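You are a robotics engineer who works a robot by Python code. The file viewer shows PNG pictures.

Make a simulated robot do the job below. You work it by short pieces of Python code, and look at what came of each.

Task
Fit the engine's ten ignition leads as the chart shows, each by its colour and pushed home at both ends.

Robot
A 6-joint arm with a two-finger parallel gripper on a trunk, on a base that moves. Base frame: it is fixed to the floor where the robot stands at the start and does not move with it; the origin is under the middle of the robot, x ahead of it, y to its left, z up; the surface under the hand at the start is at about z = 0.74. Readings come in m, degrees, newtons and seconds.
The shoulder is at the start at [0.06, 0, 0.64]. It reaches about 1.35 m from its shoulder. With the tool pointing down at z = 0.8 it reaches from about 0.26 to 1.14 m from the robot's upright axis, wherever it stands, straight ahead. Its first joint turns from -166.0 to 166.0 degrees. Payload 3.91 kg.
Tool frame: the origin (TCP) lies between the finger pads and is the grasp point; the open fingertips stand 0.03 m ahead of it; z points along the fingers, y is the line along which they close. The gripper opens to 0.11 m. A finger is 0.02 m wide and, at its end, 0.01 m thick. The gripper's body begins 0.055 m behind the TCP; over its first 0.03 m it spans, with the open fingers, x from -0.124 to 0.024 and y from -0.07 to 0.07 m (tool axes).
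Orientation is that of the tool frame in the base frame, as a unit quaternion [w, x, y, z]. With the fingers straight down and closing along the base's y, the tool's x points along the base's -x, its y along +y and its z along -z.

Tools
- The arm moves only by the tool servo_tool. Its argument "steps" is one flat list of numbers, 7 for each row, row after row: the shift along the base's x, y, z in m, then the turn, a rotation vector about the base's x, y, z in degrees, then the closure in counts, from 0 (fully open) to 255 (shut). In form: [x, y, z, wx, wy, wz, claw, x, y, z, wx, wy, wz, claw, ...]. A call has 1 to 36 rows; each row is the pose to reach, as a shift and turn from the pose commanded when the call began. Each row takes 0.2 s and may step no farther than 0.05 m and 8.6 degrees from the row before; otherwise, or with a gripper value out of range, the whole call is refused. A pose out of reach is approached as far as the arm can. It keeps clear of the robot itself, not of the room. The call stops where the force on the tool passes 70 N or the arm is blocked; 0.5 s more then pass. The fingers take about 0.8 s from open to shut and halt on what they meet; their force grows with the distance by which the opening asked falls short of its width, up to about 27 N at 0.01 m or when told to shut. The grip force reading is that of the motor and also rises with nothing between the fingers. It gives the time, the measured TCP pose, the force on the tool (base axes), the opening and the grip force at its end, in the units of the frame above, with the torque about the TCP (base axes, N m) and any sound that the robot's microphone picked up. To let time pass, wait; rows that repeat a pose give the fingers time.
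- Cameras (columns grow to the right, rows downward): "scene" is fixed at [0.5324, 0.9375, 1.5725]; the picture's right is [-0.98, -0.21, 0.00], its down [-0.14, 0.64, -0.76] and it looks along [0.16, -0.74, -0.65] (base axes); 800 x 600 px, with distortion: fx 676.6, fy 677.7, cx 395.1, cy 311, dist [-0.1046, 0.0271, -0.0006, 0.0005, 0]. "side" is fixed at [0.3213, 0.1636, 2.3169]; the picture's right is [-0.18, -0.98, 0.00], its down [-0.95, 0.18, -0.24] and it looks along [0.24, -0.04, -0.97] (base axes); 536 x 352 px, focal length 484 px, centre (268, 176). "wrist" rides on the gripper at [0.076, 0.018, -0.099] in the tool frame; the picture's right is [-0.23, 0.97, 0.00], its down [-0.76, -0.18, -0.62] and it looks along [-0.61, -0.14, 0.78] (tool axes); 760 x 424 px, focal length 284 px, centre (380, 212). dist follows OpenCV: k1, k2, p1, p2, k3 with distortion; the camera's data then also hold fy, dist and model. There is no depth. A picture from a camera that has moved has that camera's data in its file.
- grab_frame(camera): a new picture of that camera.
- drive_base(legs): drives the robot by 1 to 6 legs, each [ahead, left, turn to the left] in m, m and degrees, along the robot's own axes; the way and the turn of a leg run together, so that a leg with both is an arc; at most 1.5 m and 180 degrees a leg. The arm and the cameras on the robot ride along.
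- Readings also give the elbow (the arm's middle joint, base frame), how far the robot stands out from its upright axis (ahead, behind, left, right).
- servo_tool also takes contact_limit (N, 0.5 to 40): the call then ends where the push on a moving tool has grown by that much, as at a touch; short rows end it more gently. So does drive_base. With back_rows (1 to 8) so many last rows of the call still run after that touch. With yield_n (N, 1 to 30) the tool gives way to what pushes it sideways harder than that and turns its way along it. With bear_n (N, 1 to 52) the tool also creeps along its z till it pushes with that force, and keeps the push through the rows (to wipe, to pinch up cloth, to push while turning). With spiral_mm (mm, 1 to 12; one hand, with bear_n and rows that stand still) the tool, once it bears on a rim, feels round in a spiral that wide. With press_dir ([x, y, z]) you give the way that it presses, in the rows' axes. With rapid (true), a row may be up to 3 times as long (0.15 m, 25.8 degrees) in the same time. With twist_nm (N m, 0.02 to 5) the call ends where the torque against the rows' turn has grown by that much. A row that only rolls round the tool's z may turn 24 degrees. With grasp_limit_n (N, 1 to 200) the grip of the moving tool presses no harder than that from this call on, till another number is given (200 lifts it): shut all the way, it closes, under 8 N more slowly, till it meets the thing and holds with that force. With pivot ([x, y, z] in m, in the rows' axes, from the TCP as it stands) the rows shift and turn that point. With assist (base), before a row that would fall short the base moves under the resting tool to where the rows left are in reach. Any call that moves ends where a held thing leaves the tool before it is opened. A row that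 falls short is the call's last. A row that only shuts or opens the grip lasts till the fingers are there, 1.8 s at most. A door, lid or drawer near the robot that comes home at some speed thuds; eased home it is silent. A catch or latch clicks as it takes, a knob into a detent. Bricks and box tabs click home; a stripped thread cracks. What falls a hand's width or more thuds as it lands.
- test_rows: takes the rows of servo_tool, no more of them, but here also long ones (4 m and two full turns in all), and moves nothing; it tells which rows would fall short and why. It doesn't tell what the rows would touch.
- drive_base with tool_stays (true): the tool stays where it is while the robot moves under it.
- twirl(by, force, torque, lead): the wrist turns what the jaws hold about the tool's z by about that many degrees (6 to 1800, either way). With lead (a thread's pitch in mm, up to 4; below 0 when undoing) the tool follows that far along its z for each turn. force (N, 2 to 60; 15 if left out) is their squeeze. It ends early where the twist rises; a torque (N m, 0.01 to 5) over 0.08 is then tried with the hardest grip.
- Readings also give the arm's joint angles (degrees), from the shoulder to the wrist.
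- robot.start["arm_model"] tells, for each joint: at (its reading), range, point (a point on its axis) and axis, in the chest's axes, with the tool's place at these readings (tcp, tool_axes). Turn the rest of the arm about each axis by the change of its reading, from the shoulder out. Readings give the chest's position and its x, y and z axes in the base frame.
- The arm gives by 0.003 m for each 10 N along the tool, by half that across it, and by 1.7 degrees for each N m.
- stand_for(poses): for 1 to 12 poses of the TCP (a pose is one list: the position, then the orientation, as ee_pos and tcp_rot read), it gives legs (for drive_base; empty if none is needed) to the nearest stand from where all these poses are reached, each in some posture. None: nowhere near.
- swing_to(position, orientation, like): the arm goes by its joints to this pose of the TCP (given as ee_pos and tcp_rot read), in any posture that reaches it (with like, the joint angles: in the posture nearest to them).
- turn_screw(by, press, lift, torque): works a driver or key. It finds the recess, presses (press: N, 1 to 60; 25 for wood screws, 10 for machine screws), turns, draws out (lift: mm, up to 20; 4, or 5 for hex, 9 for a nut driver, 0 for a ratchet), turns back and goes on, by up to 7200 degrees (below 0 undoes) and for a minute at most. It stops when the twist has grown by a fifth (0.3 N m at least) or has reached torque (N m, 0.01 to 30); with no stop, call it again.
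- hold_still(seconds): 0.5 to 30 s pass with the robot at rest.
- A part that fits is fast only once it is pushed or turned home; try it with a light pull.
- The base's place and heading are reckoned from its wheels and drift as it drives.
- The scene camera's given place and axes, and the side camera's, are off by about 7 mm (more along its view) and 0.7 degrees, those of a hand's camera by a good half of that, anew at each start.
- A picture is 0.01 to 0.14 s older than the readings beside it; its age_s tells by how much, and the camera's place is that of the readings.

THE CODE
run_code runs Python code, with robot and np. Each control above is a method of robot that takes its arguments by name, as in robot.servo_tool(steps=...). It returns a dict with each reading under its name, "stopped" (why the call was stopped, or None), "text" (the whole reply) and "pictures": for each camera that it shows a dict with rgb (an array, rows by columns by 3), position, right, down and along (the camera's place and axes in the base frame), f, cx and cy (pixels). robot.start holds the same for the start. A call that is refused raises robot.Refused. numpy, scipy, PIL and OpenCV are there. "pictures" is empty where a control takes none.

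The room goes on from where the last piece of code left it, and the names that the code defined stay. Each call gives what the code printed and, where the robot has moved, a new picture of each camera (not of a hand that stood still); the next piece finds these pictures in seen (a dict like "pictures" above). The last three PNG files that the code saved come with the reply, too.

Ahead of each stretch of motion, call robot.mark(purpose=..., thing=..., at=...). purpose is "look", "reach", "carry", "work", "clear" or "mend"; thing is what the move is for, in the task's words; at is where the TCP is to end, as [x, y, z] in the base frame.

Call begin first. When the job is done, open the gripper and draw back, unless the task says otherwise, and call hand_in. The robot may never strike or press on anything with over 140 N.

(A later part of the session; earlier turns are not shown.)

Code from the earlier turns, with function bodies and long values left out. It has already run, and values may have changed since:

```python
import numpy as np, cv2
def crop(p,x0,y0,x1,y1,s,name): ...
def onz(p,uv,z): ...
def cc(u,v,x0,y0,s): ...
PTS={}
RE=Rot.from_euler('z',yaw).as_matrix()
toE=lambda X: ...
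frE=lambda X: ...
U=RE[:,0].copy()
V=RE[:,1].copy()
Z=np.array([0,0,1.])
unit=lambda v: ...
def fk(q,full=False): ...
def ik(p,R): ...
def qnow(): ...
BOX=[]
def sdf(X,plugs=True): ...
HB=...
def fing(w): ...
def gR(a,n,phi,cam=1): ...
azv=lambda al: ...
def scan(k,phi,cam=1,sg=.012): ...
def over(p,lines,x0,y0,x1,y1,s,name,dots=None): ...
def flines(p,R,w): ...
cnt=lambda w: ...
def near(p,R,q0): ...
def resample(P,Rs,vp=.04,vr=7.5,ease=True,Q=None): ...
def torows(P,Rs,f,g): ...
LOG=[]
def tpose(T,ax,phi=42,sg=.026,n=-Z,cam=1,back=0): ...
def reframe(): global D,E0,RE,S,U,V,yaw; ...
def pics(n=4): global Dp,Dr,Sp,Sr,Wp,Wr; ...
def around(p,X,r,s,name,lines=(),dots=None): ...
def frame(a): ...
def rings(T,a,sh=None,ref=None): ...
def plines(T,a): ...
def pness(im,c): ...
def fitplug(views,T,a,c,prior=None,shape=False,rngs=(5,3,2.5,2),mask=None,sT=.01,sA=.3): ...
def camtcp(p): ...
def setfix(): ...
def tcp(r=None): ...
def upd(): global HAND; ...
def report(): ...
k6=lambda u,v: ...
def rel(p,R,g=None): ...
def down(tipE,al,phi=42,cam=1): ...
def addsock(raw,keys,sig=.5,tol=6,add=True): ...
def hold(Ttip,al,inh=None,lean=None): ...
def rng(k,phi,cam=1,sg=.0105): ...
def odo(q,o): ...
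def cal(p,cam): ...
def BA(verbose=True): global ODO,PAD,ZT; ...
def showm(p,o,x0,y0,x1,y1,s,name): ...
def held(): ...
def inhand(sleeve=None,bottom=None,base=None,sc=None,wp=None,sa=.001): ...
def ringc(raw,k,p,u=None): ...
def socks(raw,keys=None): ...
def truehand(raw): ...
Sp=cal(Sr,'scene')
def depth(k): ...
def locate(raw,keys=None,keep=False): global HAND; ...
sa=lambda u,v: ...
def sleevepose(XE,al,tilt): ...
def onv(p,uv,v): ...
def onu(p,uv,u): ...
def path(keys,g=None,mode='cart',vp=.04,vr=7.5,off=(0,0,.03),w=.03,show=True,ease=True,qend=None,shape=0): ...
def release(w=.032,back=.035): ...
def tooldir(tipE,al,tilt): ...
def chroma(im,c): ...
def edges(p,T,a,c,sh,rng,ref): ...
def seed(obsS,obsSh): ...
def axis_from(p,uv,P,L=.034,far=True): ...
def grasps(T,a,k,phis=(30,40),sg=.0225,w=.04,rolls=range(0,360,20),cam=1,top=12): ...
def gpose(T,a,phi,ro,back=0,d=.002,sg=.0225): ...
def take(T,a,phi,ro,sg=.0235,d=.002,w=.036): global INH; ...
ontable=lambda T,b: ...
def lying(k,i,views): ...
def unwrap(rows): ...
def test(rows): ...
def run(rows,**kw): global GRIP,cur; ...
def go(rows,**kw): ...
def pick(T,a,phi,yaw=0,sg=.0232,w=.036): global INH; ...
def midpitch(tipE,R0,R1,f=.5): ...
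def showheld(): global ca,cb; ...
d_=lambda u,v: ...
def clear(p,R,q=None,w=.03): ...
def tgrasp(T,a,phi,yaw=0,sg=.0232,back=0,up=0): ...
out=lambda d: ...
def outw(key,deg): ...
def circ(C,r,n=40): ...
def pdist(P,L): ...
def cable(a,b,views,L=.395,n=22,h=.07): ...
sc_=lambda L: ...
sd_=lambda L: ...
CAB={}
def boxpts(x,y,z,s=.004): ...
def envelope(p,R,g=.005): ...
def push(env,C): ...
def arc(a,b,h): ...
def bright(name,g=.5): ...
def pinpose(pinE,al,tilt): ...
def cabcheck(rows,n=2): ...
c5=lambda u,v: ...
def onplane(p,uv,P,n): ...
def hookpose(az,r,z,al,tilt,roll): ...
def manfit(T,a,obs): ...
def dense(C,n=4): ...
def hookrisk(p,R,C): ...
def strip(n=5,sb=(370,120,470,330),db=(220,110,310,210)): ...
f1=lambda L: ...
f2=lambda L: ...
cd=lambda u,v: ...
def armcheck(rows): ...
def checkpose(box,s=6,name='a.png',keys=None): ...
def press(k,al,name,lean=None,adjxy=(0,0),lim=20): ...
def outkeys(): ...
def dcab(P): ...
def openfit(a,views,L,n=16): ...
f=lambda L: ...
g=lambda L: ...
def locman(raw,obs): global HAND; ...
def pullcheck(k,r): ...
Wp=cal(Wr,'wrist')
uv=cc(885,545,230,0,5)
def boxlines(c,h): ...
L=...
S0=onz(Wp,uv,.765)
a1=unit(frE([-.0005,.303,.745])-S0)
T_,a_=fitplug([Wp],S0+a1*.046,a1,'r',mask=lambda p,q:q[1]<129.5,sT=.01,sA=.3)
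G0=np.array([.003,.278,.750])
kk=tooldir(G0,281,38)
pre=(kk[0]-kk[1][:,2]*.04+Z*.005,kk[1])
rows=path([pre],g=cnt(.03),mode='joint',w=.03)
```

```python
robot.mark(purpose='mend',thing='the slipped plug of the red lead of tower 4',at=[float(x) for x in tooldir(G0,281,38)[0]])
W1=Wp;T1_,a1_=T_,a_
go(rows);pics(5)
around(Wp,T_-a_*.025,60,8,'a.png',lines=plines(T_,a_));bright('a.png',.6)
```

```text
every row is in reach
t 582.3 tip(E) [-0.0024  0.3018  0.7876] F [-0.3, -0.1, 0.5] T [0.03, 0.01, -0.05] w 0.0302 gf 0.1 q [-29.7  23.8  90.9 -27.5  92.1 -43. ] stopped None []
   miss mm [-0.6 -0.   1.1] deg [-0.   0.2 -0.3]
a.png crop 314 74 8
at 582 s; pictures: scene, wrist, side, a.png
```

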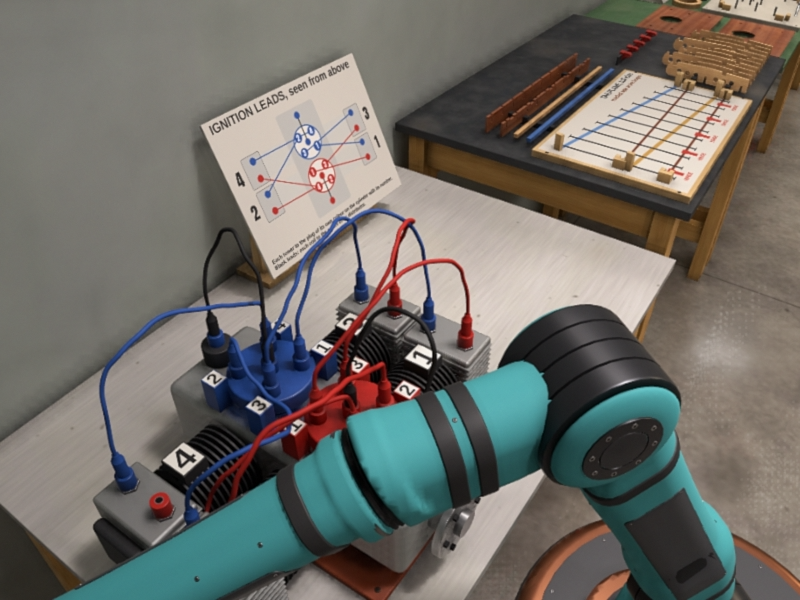

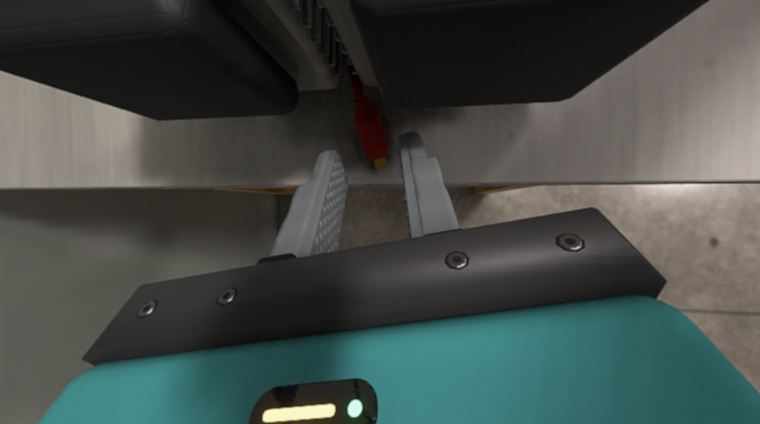

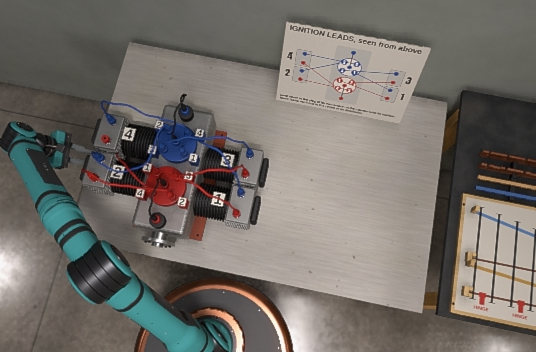

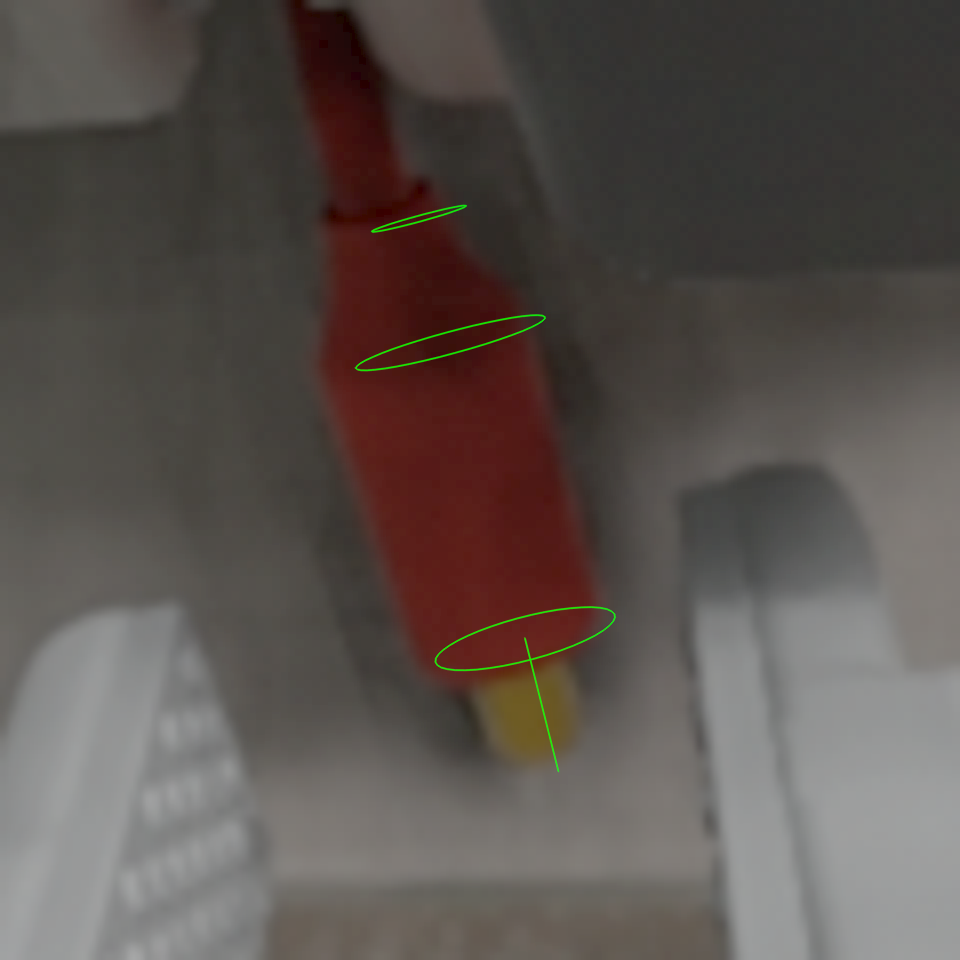

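```python
c8=lambda u,v:cc(u,v,314,74,8)
T_,a_=manfit(T1_,a1_,[(Wp,.046,c8(376,203),.5),(Wp,.001,c8(536,745),.8),(Wp,.012,c8(512,648),.8)])
T_,a_=fitplug([Wp],T_,a_,'r',sT=.01,sA=.3);print('sleeve',toE(T_-a_*.046),'centre',toE(T_-a_*.025))
T2,a2=fitplug([Wp],T_,a_,'r',sT=.01,sA=.3,prior=lambda T,a:((T-a*.012)[2]-.0078*np.sqrt(1-a[2]**2)-ZT)/.0007);print('sleeve',toE(T2-a2*.046),'centre',toE(T2-a2*.025))
around(Wp,T2-a2*.025,50,9,'a.png',lines=plines(T2,a2));bright('a.png',.6)
over(Wp,L,150,0,600,200,3,'b.png');bright('b.png',.5)
```

```text
tip [-0.002   0.3018  0.7463] axis [-0.1859  0.8016 -0.5682] res [ 0.2  0.4  0.8  1.5 -1.1 -2.2]
fit n [53] rms px 0.18 tip [-0.0015  0.2999  0.7441] axis [-0.1502  0.7134 -0.6844] 
sleeve [0.0055 0.2671 0.7755] centre [0.0023 0.282  0.7612]
fit n [53] rms px 0.51 tip [-0.0013  0.2997  0.7428] axis [-0.1526  0.7169 -0.6803] 
sleeve [0.0057 0.2667 0.7741] centre [0.0025 0.2818 0.7598]
a.png crop 321 84 9
at 582 s; pictures: a.png, b.png
```

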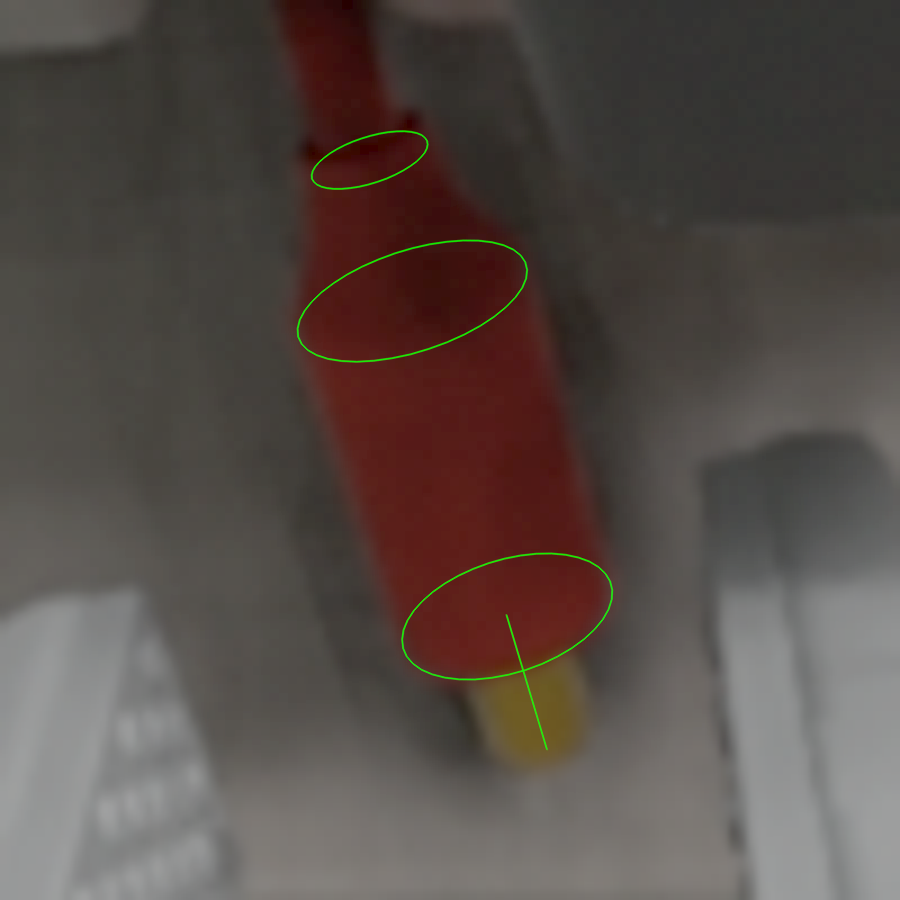

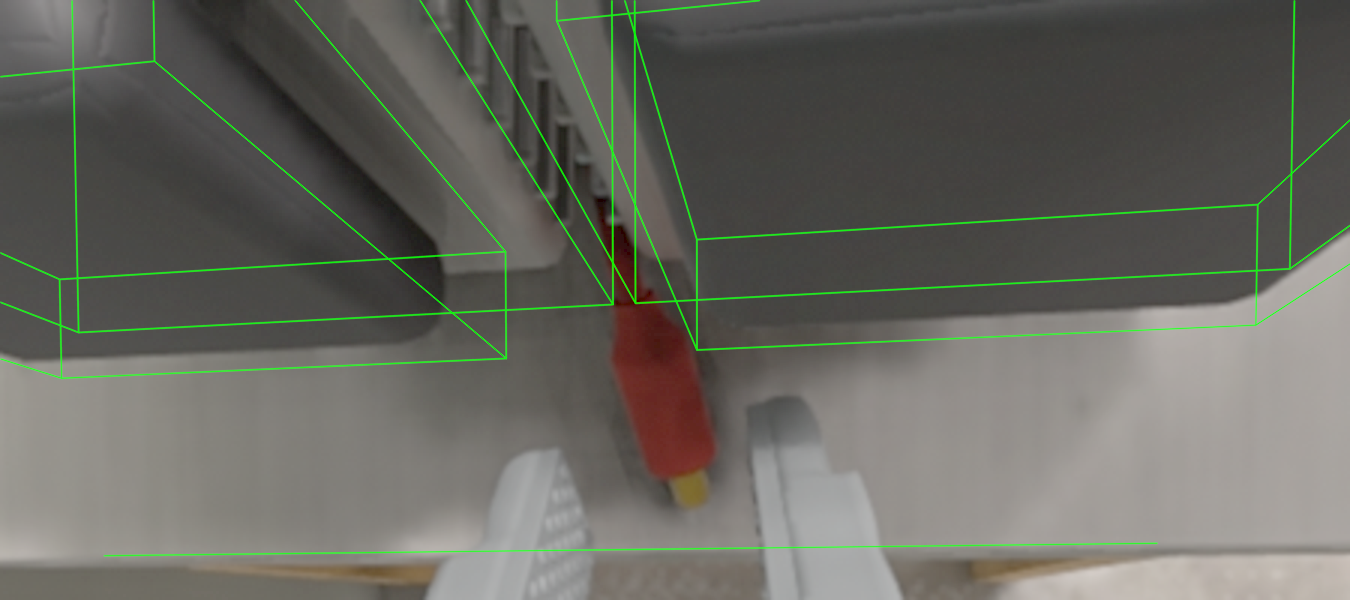

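```python
Tt=(T_+T2)/2;at=unit(a_+a2);azp=np.degrees(np.arctan2(at@V,at@U))+180;print('az',azp,'from vertical',np.degrees(np.arccos(-at[2])))
def cross(T,a,phi,ro,s=.026,beyond=.006,back=0):
    n=unit(azv(ro)-a*(azv(ro)@a));R=gR(a,n,phi);G=T-a*s+R[:,2]*(beyond-back);return G-R[:,2]*.03,R
for phi in (70,72,74,76,78,80):
    kk=cross(Tt,at,phi,azp);q=near(*kk,qnow());print('grip',phi,'tilt %.0f'%np.degrees(np.arccos(-kk[1][2,2])),np.round(toE(kk[0]+kk[1][:,2]*.03),4),np.round(q),clear(*kk,q,.026))
    inh=(kk[1].T@(Tt-kk[0]),kk[1].T@at)
    for al in (280,288,296):
        out=[]
        for h in (.016,-.013):
            k2=hold(PTS['r4']+Z*h,al,inh);q=[q for q in ik(*k2) if q[4]>0][0];_,_,el,W=fk(q,True);t=np.linspace(0,1,20)[:,None];X=el+(W-el)*t
            d=min((np.linalg.norm(X[:,None]-dense(c,2)[None],axis=2)-np.linspace(.07,.052,20)[:,None]).min() for c in CAB.values())
            out.append((round(q[4]),[x if isinstance(x,str) else float(x) for x in clear(*k2,q,.016)],round(float(d),3),{n:round(push(envelope(*k2),C)*1000) for n,C in CAB.items() if n!='R4' and push(envelope(*k2),C)>0}))
        print('    ',al,out)
```

```text
az 281.95174275921494 from vertical 46.970539131403015
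grip 70 tilt 23 [0.003  0.2789 0.7557] [-26.  20.  97. -19.  78. -48.] (np.float64(-0.0024), 'cam/b2', np.float64(-0.0022), 'cover2')
     280 [(118, [0.0464, 'copper/cover2', 0.0306, 'r4'], 0.025, {}), (116, [0.0366, 'copper/cover2', 0.0016, 'r4'], 0.02, {})]
     288 [(112, [0.0369, 'copper/cover2', 0.028, 'plugb2'], 0.037, {}), (110, [0.0274, 'copper/cover2', 0.0016, 'r4'], 0.032, {})]
     296 [(106, [0.026, 'copper/cover2', 0.0222, 'plugb2'], 0.047, {}), (104, [0.0171, 'copper/cover2', 0.0016, 'r4'], 0.043, {})]
grip 72 tilt 25 [0.0031 0.2787 0.7557] [-26.  21.  97. -20.  79. -47.] (np.float64(0.0018), 'body/cover2', np.float64(-0.0022), 'cover2')
     280 [(119, [0.043, 'copper/cover2', 0.0306, 'r4'], 0.025, {}), (117, [0.0342, 'copper/cover2', 0.0016, 'r4'], 0.02, {})]
     288 [(113, [0.0333, 'copper/cover2', 0.028, 'plugb2'], 0.037, {}), (111, [0.0248, 'copper/cover2', 0.0016, 'r4'], 0.032, {})]
     296 [(106, [0.0222, 'copper/cover2', 0.0218, 'plugb2'], 0.048, {}), (105, [0.0141, 'copper/cover2', 0.0016, 'r4'], 0.044, {})]
grip 74 tilt 27 [0.0031 0.2785 0.7558] [-26.  21.  96. -22.  80. -46.] (np.float64(0.0046), 'body/cover2', np.float64(-0.0014), 'cover2')
     280 [(119, [0.0395, 'copper/cover2', 0.0307, 'r4'], 0.024, {}), (118, [0.0319, 'copper/cover2', 0.0017, 'r4'], 0.02, {})]
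     288 [(113, [0.03, 'copper/cover2', 0.0278, 'plugb2'], 0.037, {}), (112, [0.0225, 'copper/cover2', 0.0017, 'r4'], 0.033, {})]
     296 [(107, [0.0187, 'copper/cover2', 0.0216, 'plugb2'], 0.048, {}), (106, [0.0116, 'copper/cover2', 0.0017, 'r4'], 0.044, {})]
grip 76 tilt 29 [0.0032 0.2784 0.7559] [-27.  22.  96. -23.  82. -46.] (np.float64(0.0074), 'body/cover2', np.float64(-0.0005), 'cover2')
     280 [(120, [0.0358, 'copper/cover2', 0.0308, 'r4'], 0.024, {}), (119, [0.0298, 'copper/cover2', 0.0018, 'r4'], 0.02, {})]
     288 [(114, [0.0269, 'copper/cover2', 0.0276, 'plugb2'], 0.037, {}), (113, [0.0205, 'copper/cover2', 0.0018, 'r4'], 0.033, {})]
     296 [(108, [0.0157, 'copper/cover2', 0.0213, 'plugb2'], 0.048, {}), (107, [0.0096, 'copper/cover2', 0.0018, 'r4'], 0.045, {})]
grip 78 tilt 31 [0.0032 0.2782 0.756 ] [-27.  22.  96. -24.  83. -45.] (np.float64(0.0093), 'cam/head2', np.float64(0.0003), 'cover2')
     280 [(121, [0.0321, 'copper/cover2', 0.031, 'r4'], 0.024, {}), (120, [0.0277, 'copper/cover2', 0.002, 'r4'], 0.02, {})]
     288 [(115, [0.0233, 'copper/cover2', 0.0275, 'plugb2'], 0.037, {}), (114, [0.0184, 'copper/cover2', 0.002, 'r4'], 0.033, {})]
     296 [(109, [0.0129, 'copper/cover2', 0.0212, 'plugb2'], 0.048, {}), (108, [0.0076, 'copper/cover2', 0.002, 'r4'], 0.045, {})]
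grip 80 tilt 33 [0.0032 0.278  0.7562] [-28.  23.  95. -26.  84. -44.] (np.float64(0.0115), 'cam/head2', np.float64(0.0012), 'cover2')
     280 [(122, [0.0285, 'copper/cover2', 0.0311, 'r4'], 0.023, {}), (121, [0.0254, 'copper/cover2', 0.0021, 'r4'], 0.02, {})]
     288 [(116, [0.0196, 'copper/cover2', 0.0274, 'plugb2'], 0.037, {}), (115, [0.0162, 'copper/cover2', 0.0021, 'r4'], 0.034, {})]
     296 [(110, [0.0099, 'copper/cover2', 0.0211, 'plugb2'], 0.048, {}), (109, [0.0055, 'copper/cover2', 0.0021, 'r4'], 0.046, {})]
at 582 s; pictures: none, as the robot has not moved
```

```python
kk=cross(Tt,at,77,azp,s=.026,beyond=.0065);km=cross(Tt,at,77,azp,s=.0235,beyond=.0065,back=.02)
robot.mark(purpose='mend',thing='the slipped plug of the red lead of tower 4',at=[float(x) for x in kk[0]])
rows=path([km,kk],g=cnt(.028),vp=.012,vr=4,w=.028);assert test(rows)
r=run(rows,contact_limit=6)
if not r['stopped']:
    pg,Rg=tcp();run([[0,0,0,0,0,0,255]])
    t=kk[1].T@(Tt-kk[0]);t[1]=0;INH=(t,kk[1].T@at);print(INH)
pics(5);T,A=held();ca=around(Wp,T-A*.025,50,9,'a.png',lines=plines(T,A));bright('a.png',.6)
```

```text
rows 6 joint margin 24 min|J6| 82 end [-27.  22.  96. -24.  82. -45.] hand 0.008 cam/head2 @6 fingers -0.001 cover2 @6
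every row is in reach
t 584.5 tip(E) [0.0036 0.2779 0.7564] F [-0.1, 0.0, -0.3] T [-0.01, -0.01, 0.01] w 0.0285 gf 0.1 q [-26.9  21.2  96.4 -23.8  82.1 -44.9] stopped None []
   miss mm [ 0.2 -0.2  0.8] deg [-0.1 -0.3 -0.1]
t 585.1 tip(E) [0.0038 0.2767 0.7549] F [-0.4, 1.0, 0.9] T [0.06, 0.0, -0.02] w 0.015 gf 27.1 q [-26.9  21.2  96.3 -23.8  82.2 -44.9] stopped None ['mean force: [-0.06, -0.05, -0.14]']
   miss mm [-0.2 -1.2 -1.5] deg [-0.   0.1 -0. ]
(array([-0.0253,  0.    ,  0.0293]), array([-0.9744,  0.    ,  0.225 ]))
a.png crop 322 117 9
at 585 s; pictures: scene, wrist, side, a.png
```

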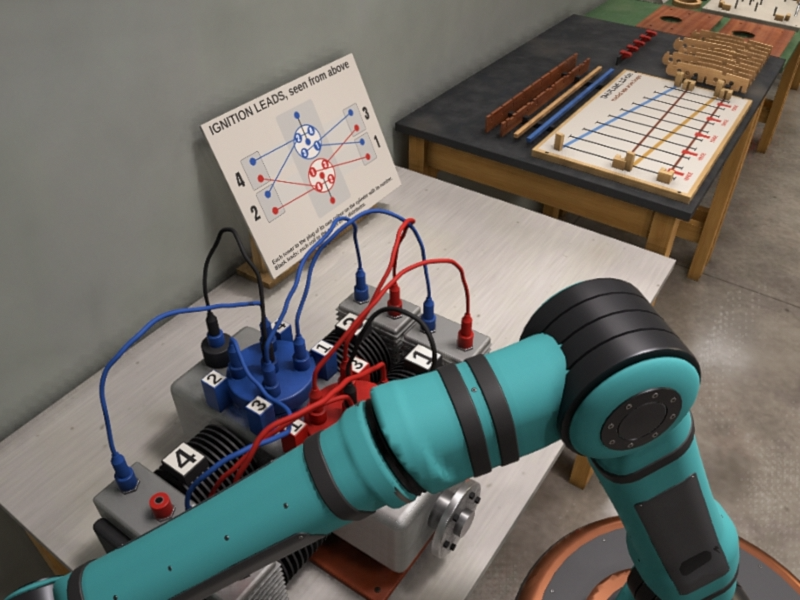

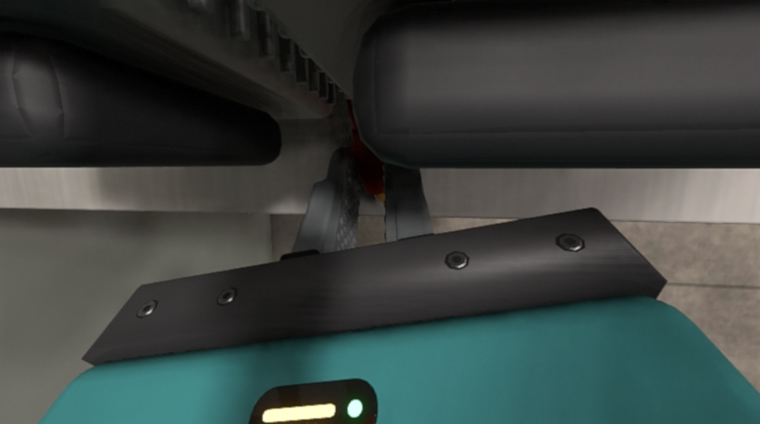

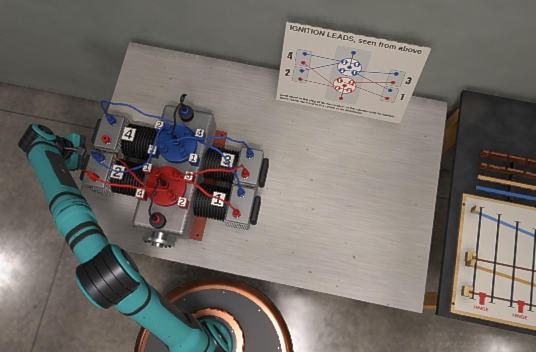

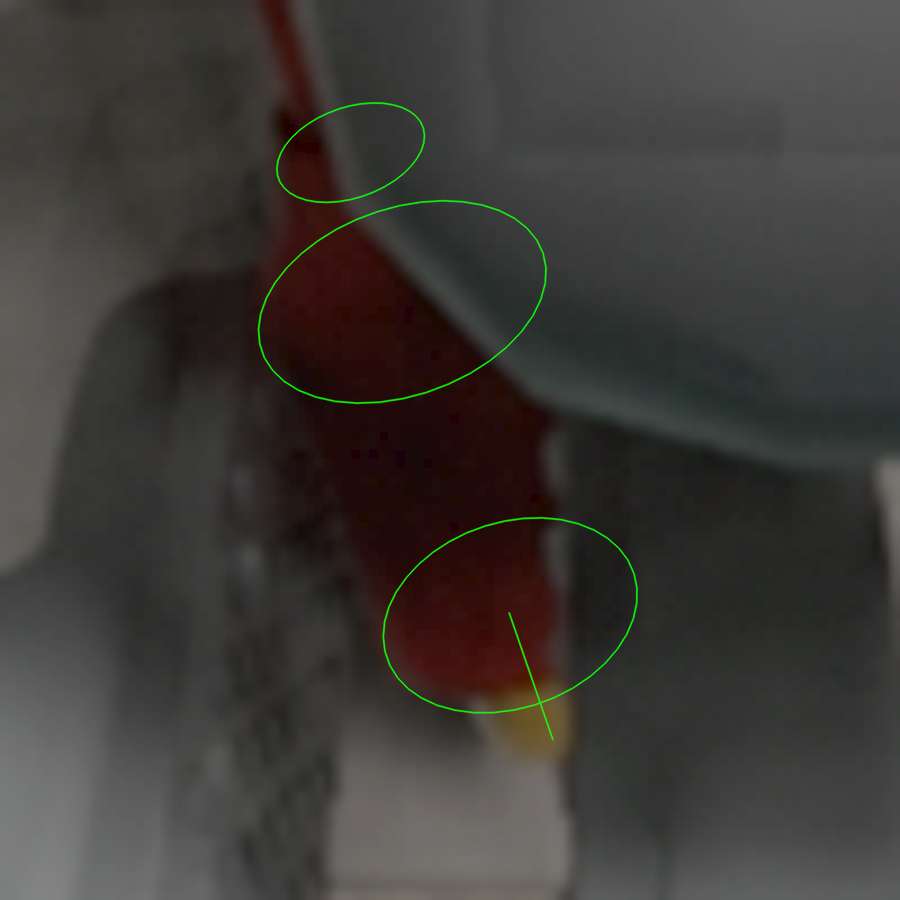

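```python
AL=293;k='r4'
K1=[tooldir([.005,.296,.775],282,31),tooldir([.010,.322,.825],285,36),tooldir([.016,.333,.89],290,45)]
K2=[tooldir([.024,.305,.955],296,58),tooldir([.035,.25,.972],296,70),hold(PTS[k]+Z*.016,AL)]
for kk in K1+K2:
    q=[q for q in ik(*kk) if q[4]>0][0];sl=kk[0]+kk[1]@(INH[0]-INH[1]*.046);print(np.round(q),clear(*kk,q,.016),'sleeve',np.round(toE(sl),3),'chord %.3f'%np.linalg.norm(sl-PTS['R4']-Z*.034))
rows=path(K1+K2,vp=.02,vr=5,w=.016);armcheck(rows)
rows=path(K1,vp=.02,vr=5,w=.016);armcheck(rows)
robot.mark(purpose='mend',thing='draw the red lead of tower 4 up out of the slot',at=[float(x) for x in K1[-1][0]])
go(rows,contact_limit=4);pics(4)
T,A=held();ca=around(Wp,T-A*.025,50,9,'a.png',lines=plines(T,A));bright('a.png',.7);crop(Dp,50,110,200,220,8,'b.png');crop(Sp,60,330,420,600,3,'c.png')
```

```text
[-28.  23.  93. -24.  86. -45.] (np.float64(0.0278), 'body/cover2', np.float64(0.007), 'cover2') sleeve [0.007 0.285 0.794] chord 0.332
[-30.  24.  86. -28.  93. -48.] (np.float64(0.0702), 'body/cover2', np.float64(0.0309), 'cover2') sleeve [0.012 0.313 0.845] chord 0.332
[-32.  25.  80. -36. 102. -54.] (np.float64(0.1109), 'arm/flange', np.float64(0.0516), 'cover2') sleeve [0.018 0.327 0.912] chord 0.326
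[-33.  23.  81. -50. 106. -61.] (np.float64(0.1207), 'arm/flange', np.float64(0.0705), 'head2') sleeve [0.024 0.304 0.977] chord 0.300
[-32.  21.  87. -61. 109. -62.] (np.float64(0.0634), 'copper/cover2', np.float64(0.0387), 'plugb2') sleeve [0.033 0.253 0.994] chord 0.260
[-30.  21.  92. -65. 111. -59.] (np.float64(0.0182), 'copper/cover2', np.float64(0.0234), 'plugb2') sleeve [0.04  0.221 0.976] chord 0.236
rows 18 joint margin 4 min|J6| 83 end [-30.  21.  92. -65. 111. -59.] hand 0.015 body/cover2 @1 fingers 0.003 cover2 @1
forearm to cable (np.float64(0.012), 'R2', 1)
rows 9 joint margin 13 min|J6| 83 end [-32.  25.  80. -36. 102. -54.] hand 0.015 body/cover2 @1 fingers 0.003 cover2 @1
forearm to cable (np.float64(0.013), 'R2', 1)
every row is in reach
t 591.6 tip(E) [0.0164 0.3349 0.8897] F [0.5, 1.0, 0.3] T [0.03, -0.02, 0.02] w 0.0149 gf 26.5 q [-32.3  24.4  80.8 -36.5 101.3 -53.8] stopped None []
   miss mm [ 1.   1.7 -0.3] deg [-0.1 -0.1  0.1]
a.png crop 322 117 9
at 592 s; pictures: scene, wrist, side, a.png, b.png, c.png
```

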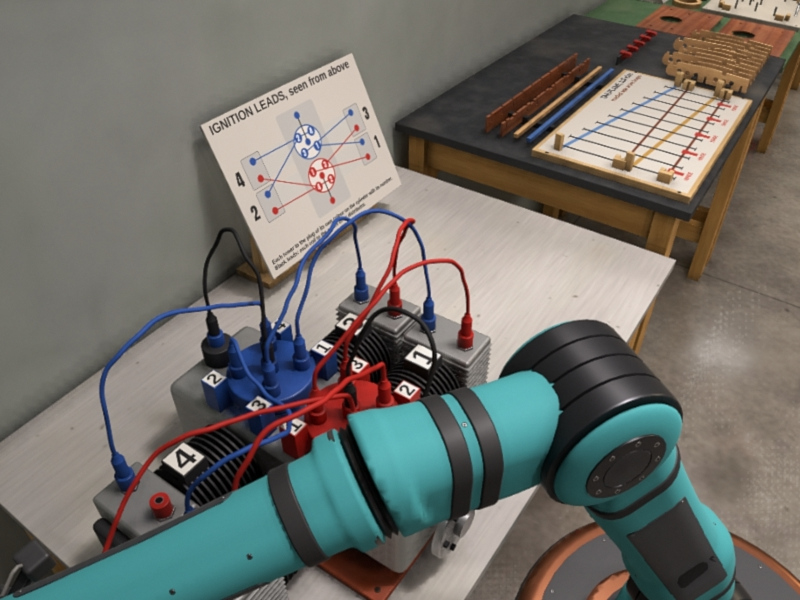

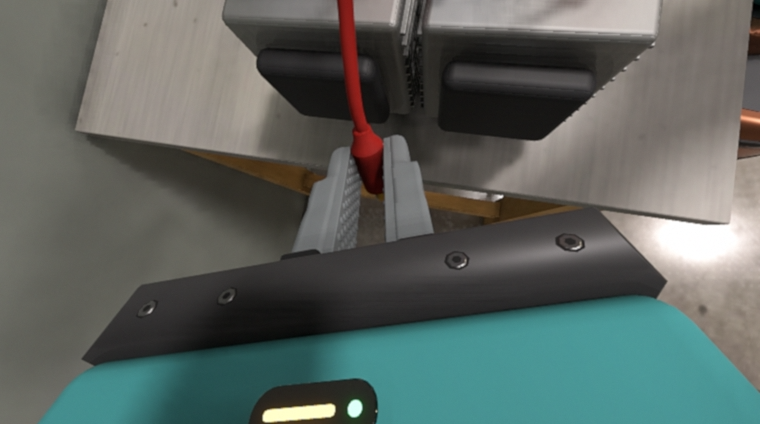

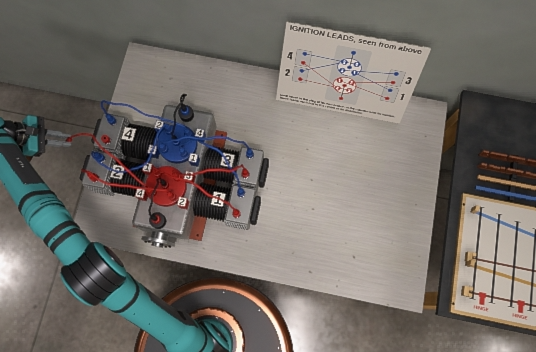

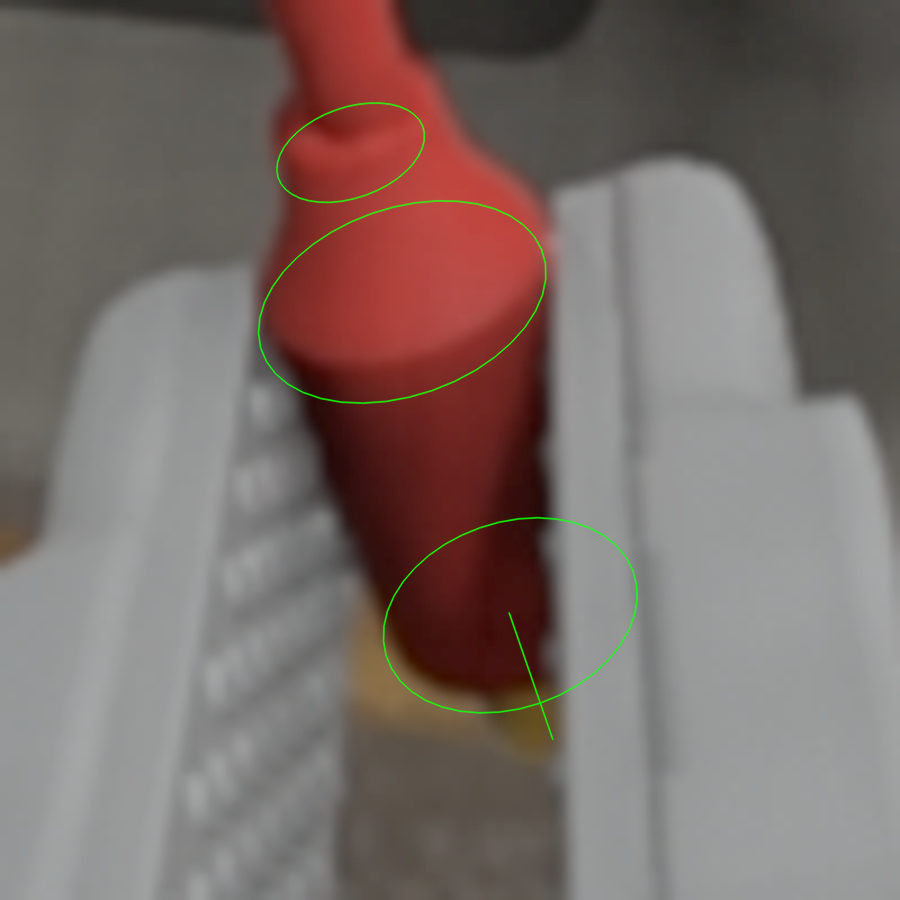

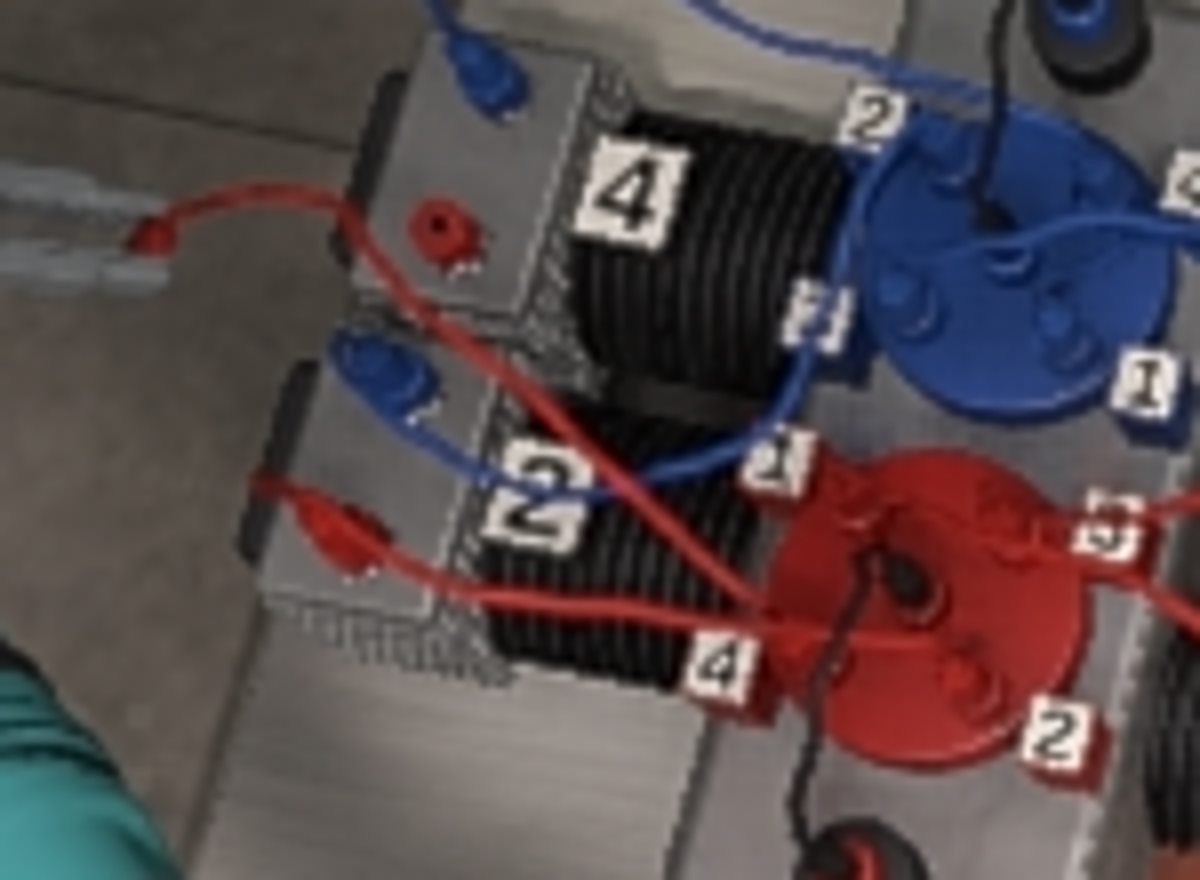

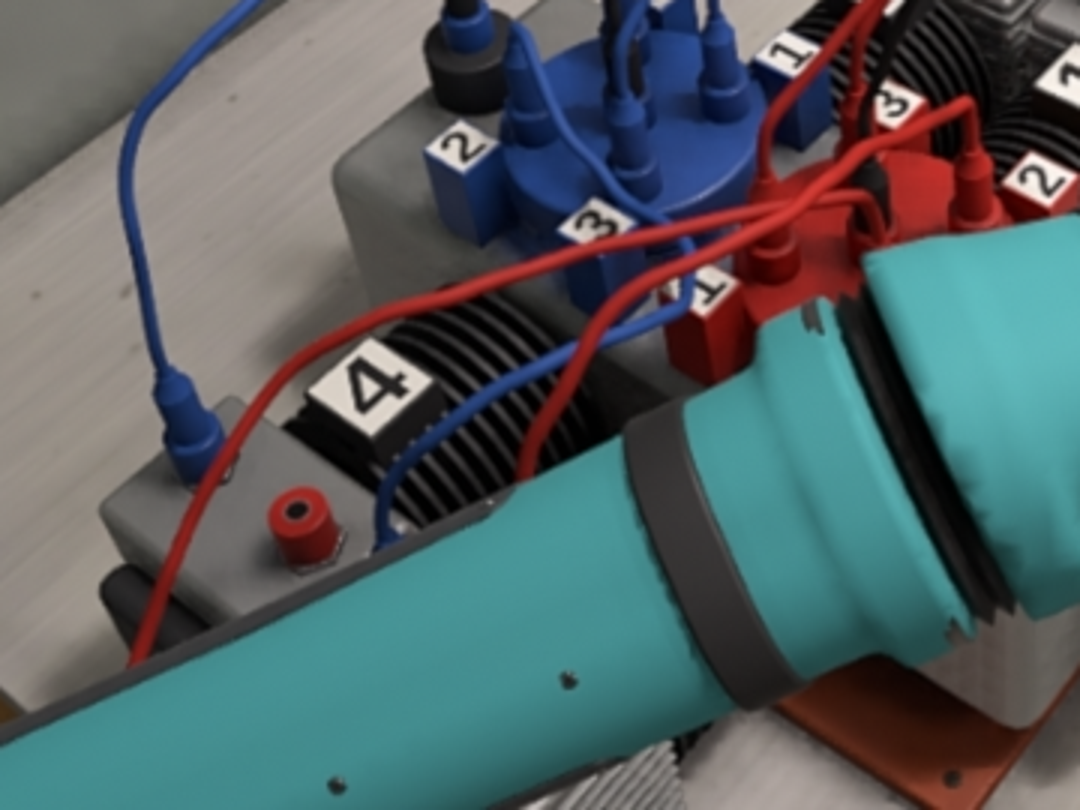

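```python
p,R=camtcp(Wr);T,A=p+R@INH[0],R@INH[1]
ylim=ca(0,290)[1];yb=ca(0,640)[1];xb=ca(500,0)[0]
T_,a_=fitplug([Wp],T+(-A*.002),A,'r',mask=lambda q,e:e[1]<ylim or (e[1]>yb and e[0]<xb),sT=.002,sA=.05,rngs=(3,2,2))
print('inh',R.T@(T_-p),R.T@a_,'was',INH)
I1=inhand(ca(348,110),ca(480,693)[1],sa=.002)
around(Wp,T-A*.025,50,9,'a.png',lines=plines(T_,a_));bright('a.png',.7)
T1,A1=p+R@I1[0],R@I1[1];around(Wp,T-A*.025,50,9,'b.png',lines=plines(T1,A1));bright('b.png',.7)
fl=[np.array([p+R@[sx*.01,sy*w_,.03] for sx,w_ in((-1,.0075),(1,.0075),(1,.0175),(-1,.0175),(-1,.0075))]) for sy in(-1,1)]
around(Dp,T-A*.025,14,30,'c.png',lines=plines(T1,A1)+fl)
```

```text
fit n [14] rms px 0.29 tip [0.0092 0.352  0.8747] axis [-0.1999  0.5232 -0.8284] 
inh [-0.0237  0.0009  0.0275] [-0.9821  0.0099  0.188 ] was (array([-0.0253,  0.    ,  0.0293]), array([-0.9744,  0.    ,  0.225 ]))
inhand d [ 1.4 -0.7] tilt -3.2 scene off [0. 0. 0.] res [-0.2  0.1 -0. ] [-0.0246 -0.      0.029 ] [-0.9854  0.      0.1702]
a.png crop 322 117 9
b.png crop 322 117 9
c.png crop 53 126 30
at 592 s; pictures: a.png, b.png, c.png
```

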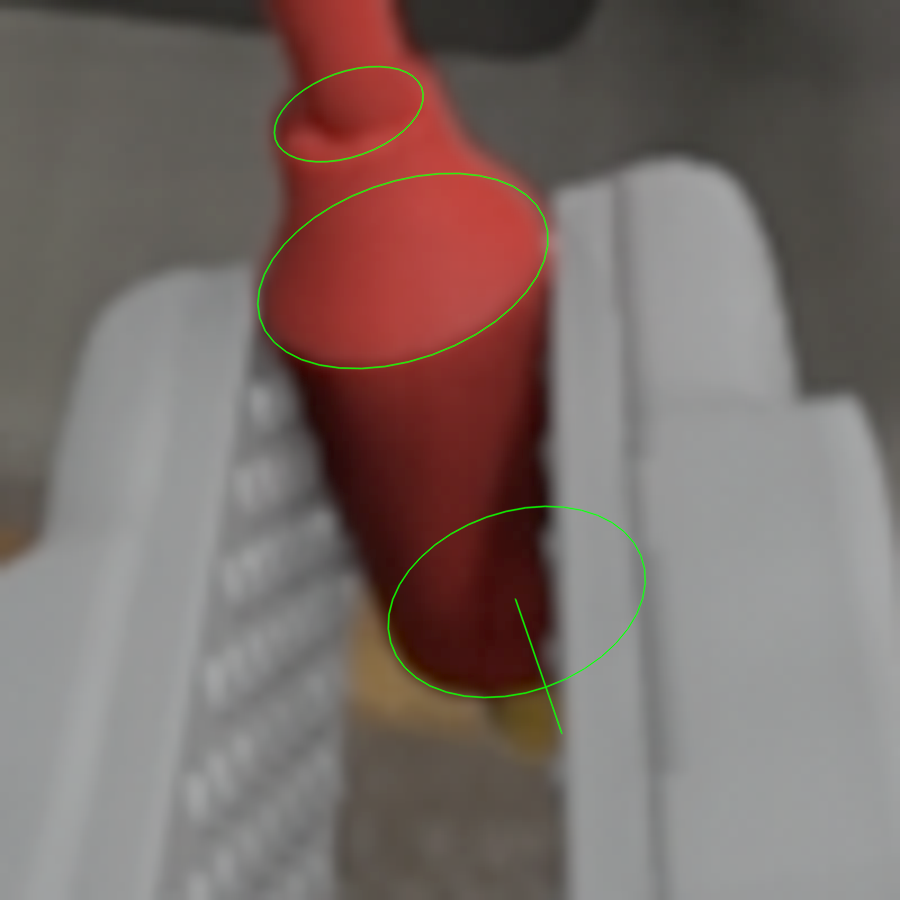

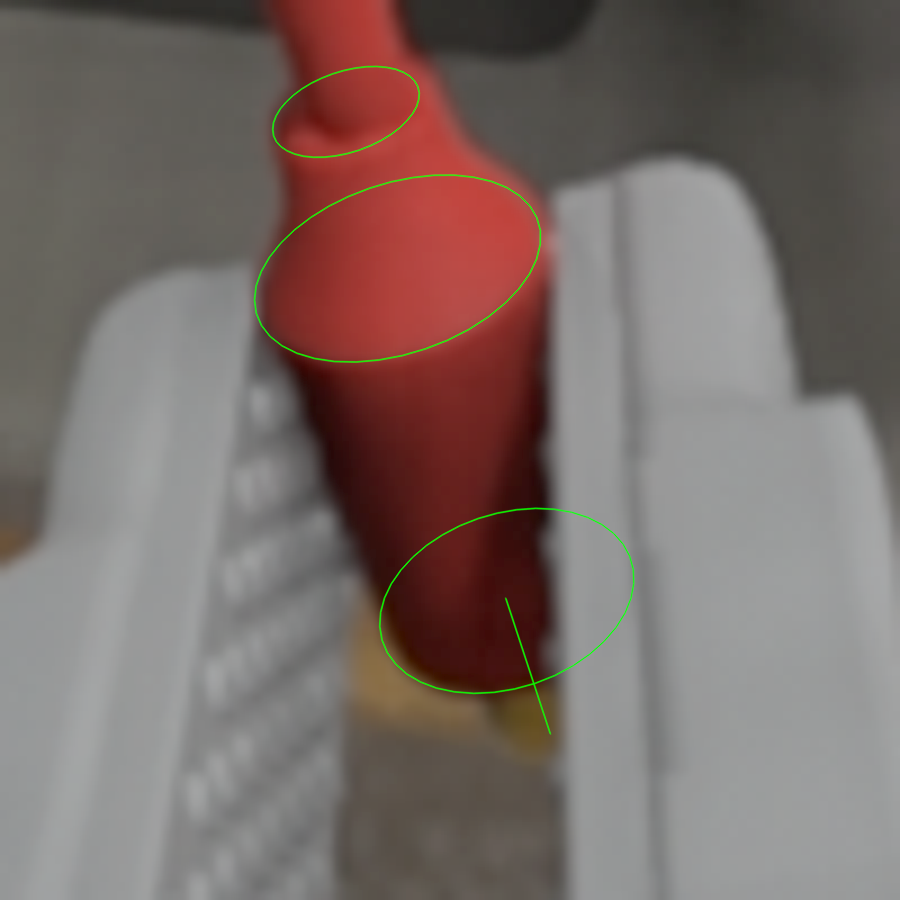

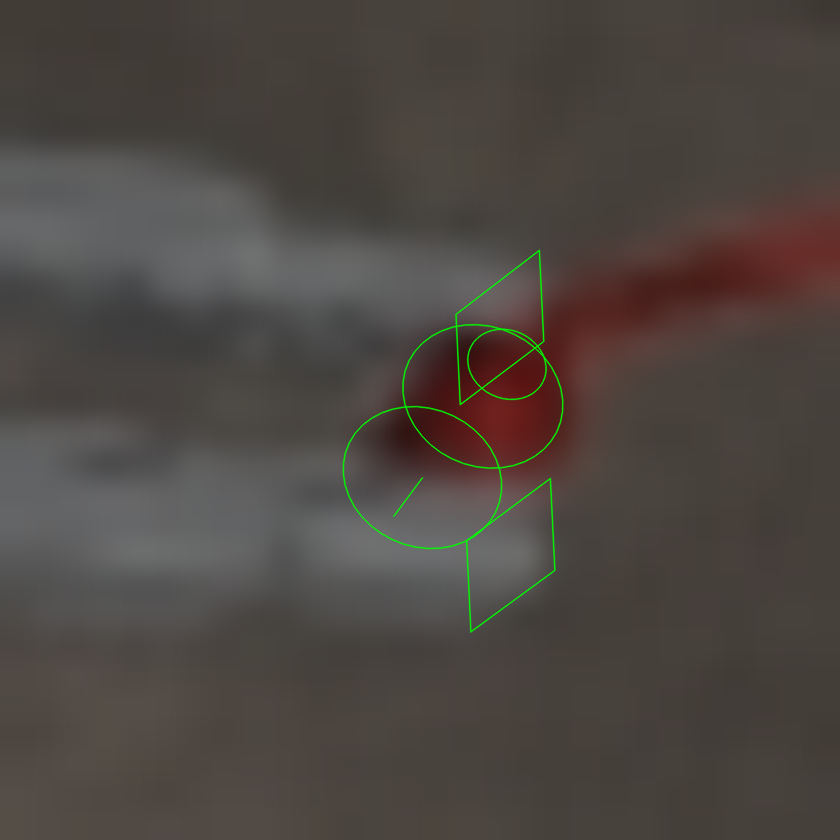

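```python
INH=(np.array([-.024,.0005,.028]),unit([-.983,0,.182]));AL=293.5
K2=[tooldir([.024,.308,.955],296,58),tooldir([.035,.25,.968],296,71),hold(PTS[k]+Z*.014,AL)]
for h in (.014,-.013):
    kk=hold(PTS[k]+Z*h,AL);q=[q for q in ik(*kk) if q[4]>0][0];print(np.round(q),clear(*kk,q,.016))
CAB.pop('R4')
rows=path(K2,vp=.02,vr=5,w=.016);armcheck(rows);cabcheck(rows,2)
robot.mark(purpose='mend',thing="the red lead's plug back to cylinder 4's red socket",at=[float(x) for x in hold(PTS[k],AL)[0]])
go(rows);pics(5);o=locate(Wr);print(list(o));Wp=cal(Wr,'wrist');depth(k)
checkpose((230,60,560,260),4,'c.png',keys=['r4','b2','b4','r2'])
T,A=held();ca=around(Wp,T-A*.012,55,9,'a.png',lines=plines(T,A)+[circ(PTS[k],.0112),circ(PTS[k],.004)]);bright('a.png',.7);cb=around(Sp,T-A*.022,32,12,'b.png',lines=plines(T,A))
```

```text
[-30.  21.  93. -67. 111. -59.] (np.float64(0.0122), 'copper/cover2', np.float64(0.0233), 'plugb2')
[-30.  22.  94. -66. 110. -57.] (np.float64(0.0093), 'copper/cover2', np.float64(0.0004), 'r4')
rows 10 joint margin 4 min|J6| 103 end [-30.  21.  93. -67. 111. -59.] hand 0.012 copper/cover2 @10 fingers 0.023 plugb2 @10
forearm to cable (np.float64(0.044), 'R2', 10)
1 [0.01  0.35  0.884] 
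3 [0.014 0.335 0.922] 
5 [0.021 0.302 0.941] 
7 [0.03  0.259 0.946] 
9 [0.038 0.227 0.932] 
10 [0.04  0.221 0.928] 
every row is in reach
t 594.1 tip(E) [0.0425 0.2155 0.9524] F [0.1, -0.5, -0.1] T [-0.01, -0.02, 0.03] w 0.0149 gf 27.6 q [-30.2  20.8  92.9 -67.2 111.1 -59.2] stopped None []
   miss mm [-0.5 -0.1  0.8] deg [0.  0.3 0.1]
{}
[]
depth -14.8 mm, off [-0.6 -0.1]
a.png crop 323 128 9
b.png crop 119 448 12
at 594 s; pictures: scene, wrist, side, c.png, a.png, b.png
```

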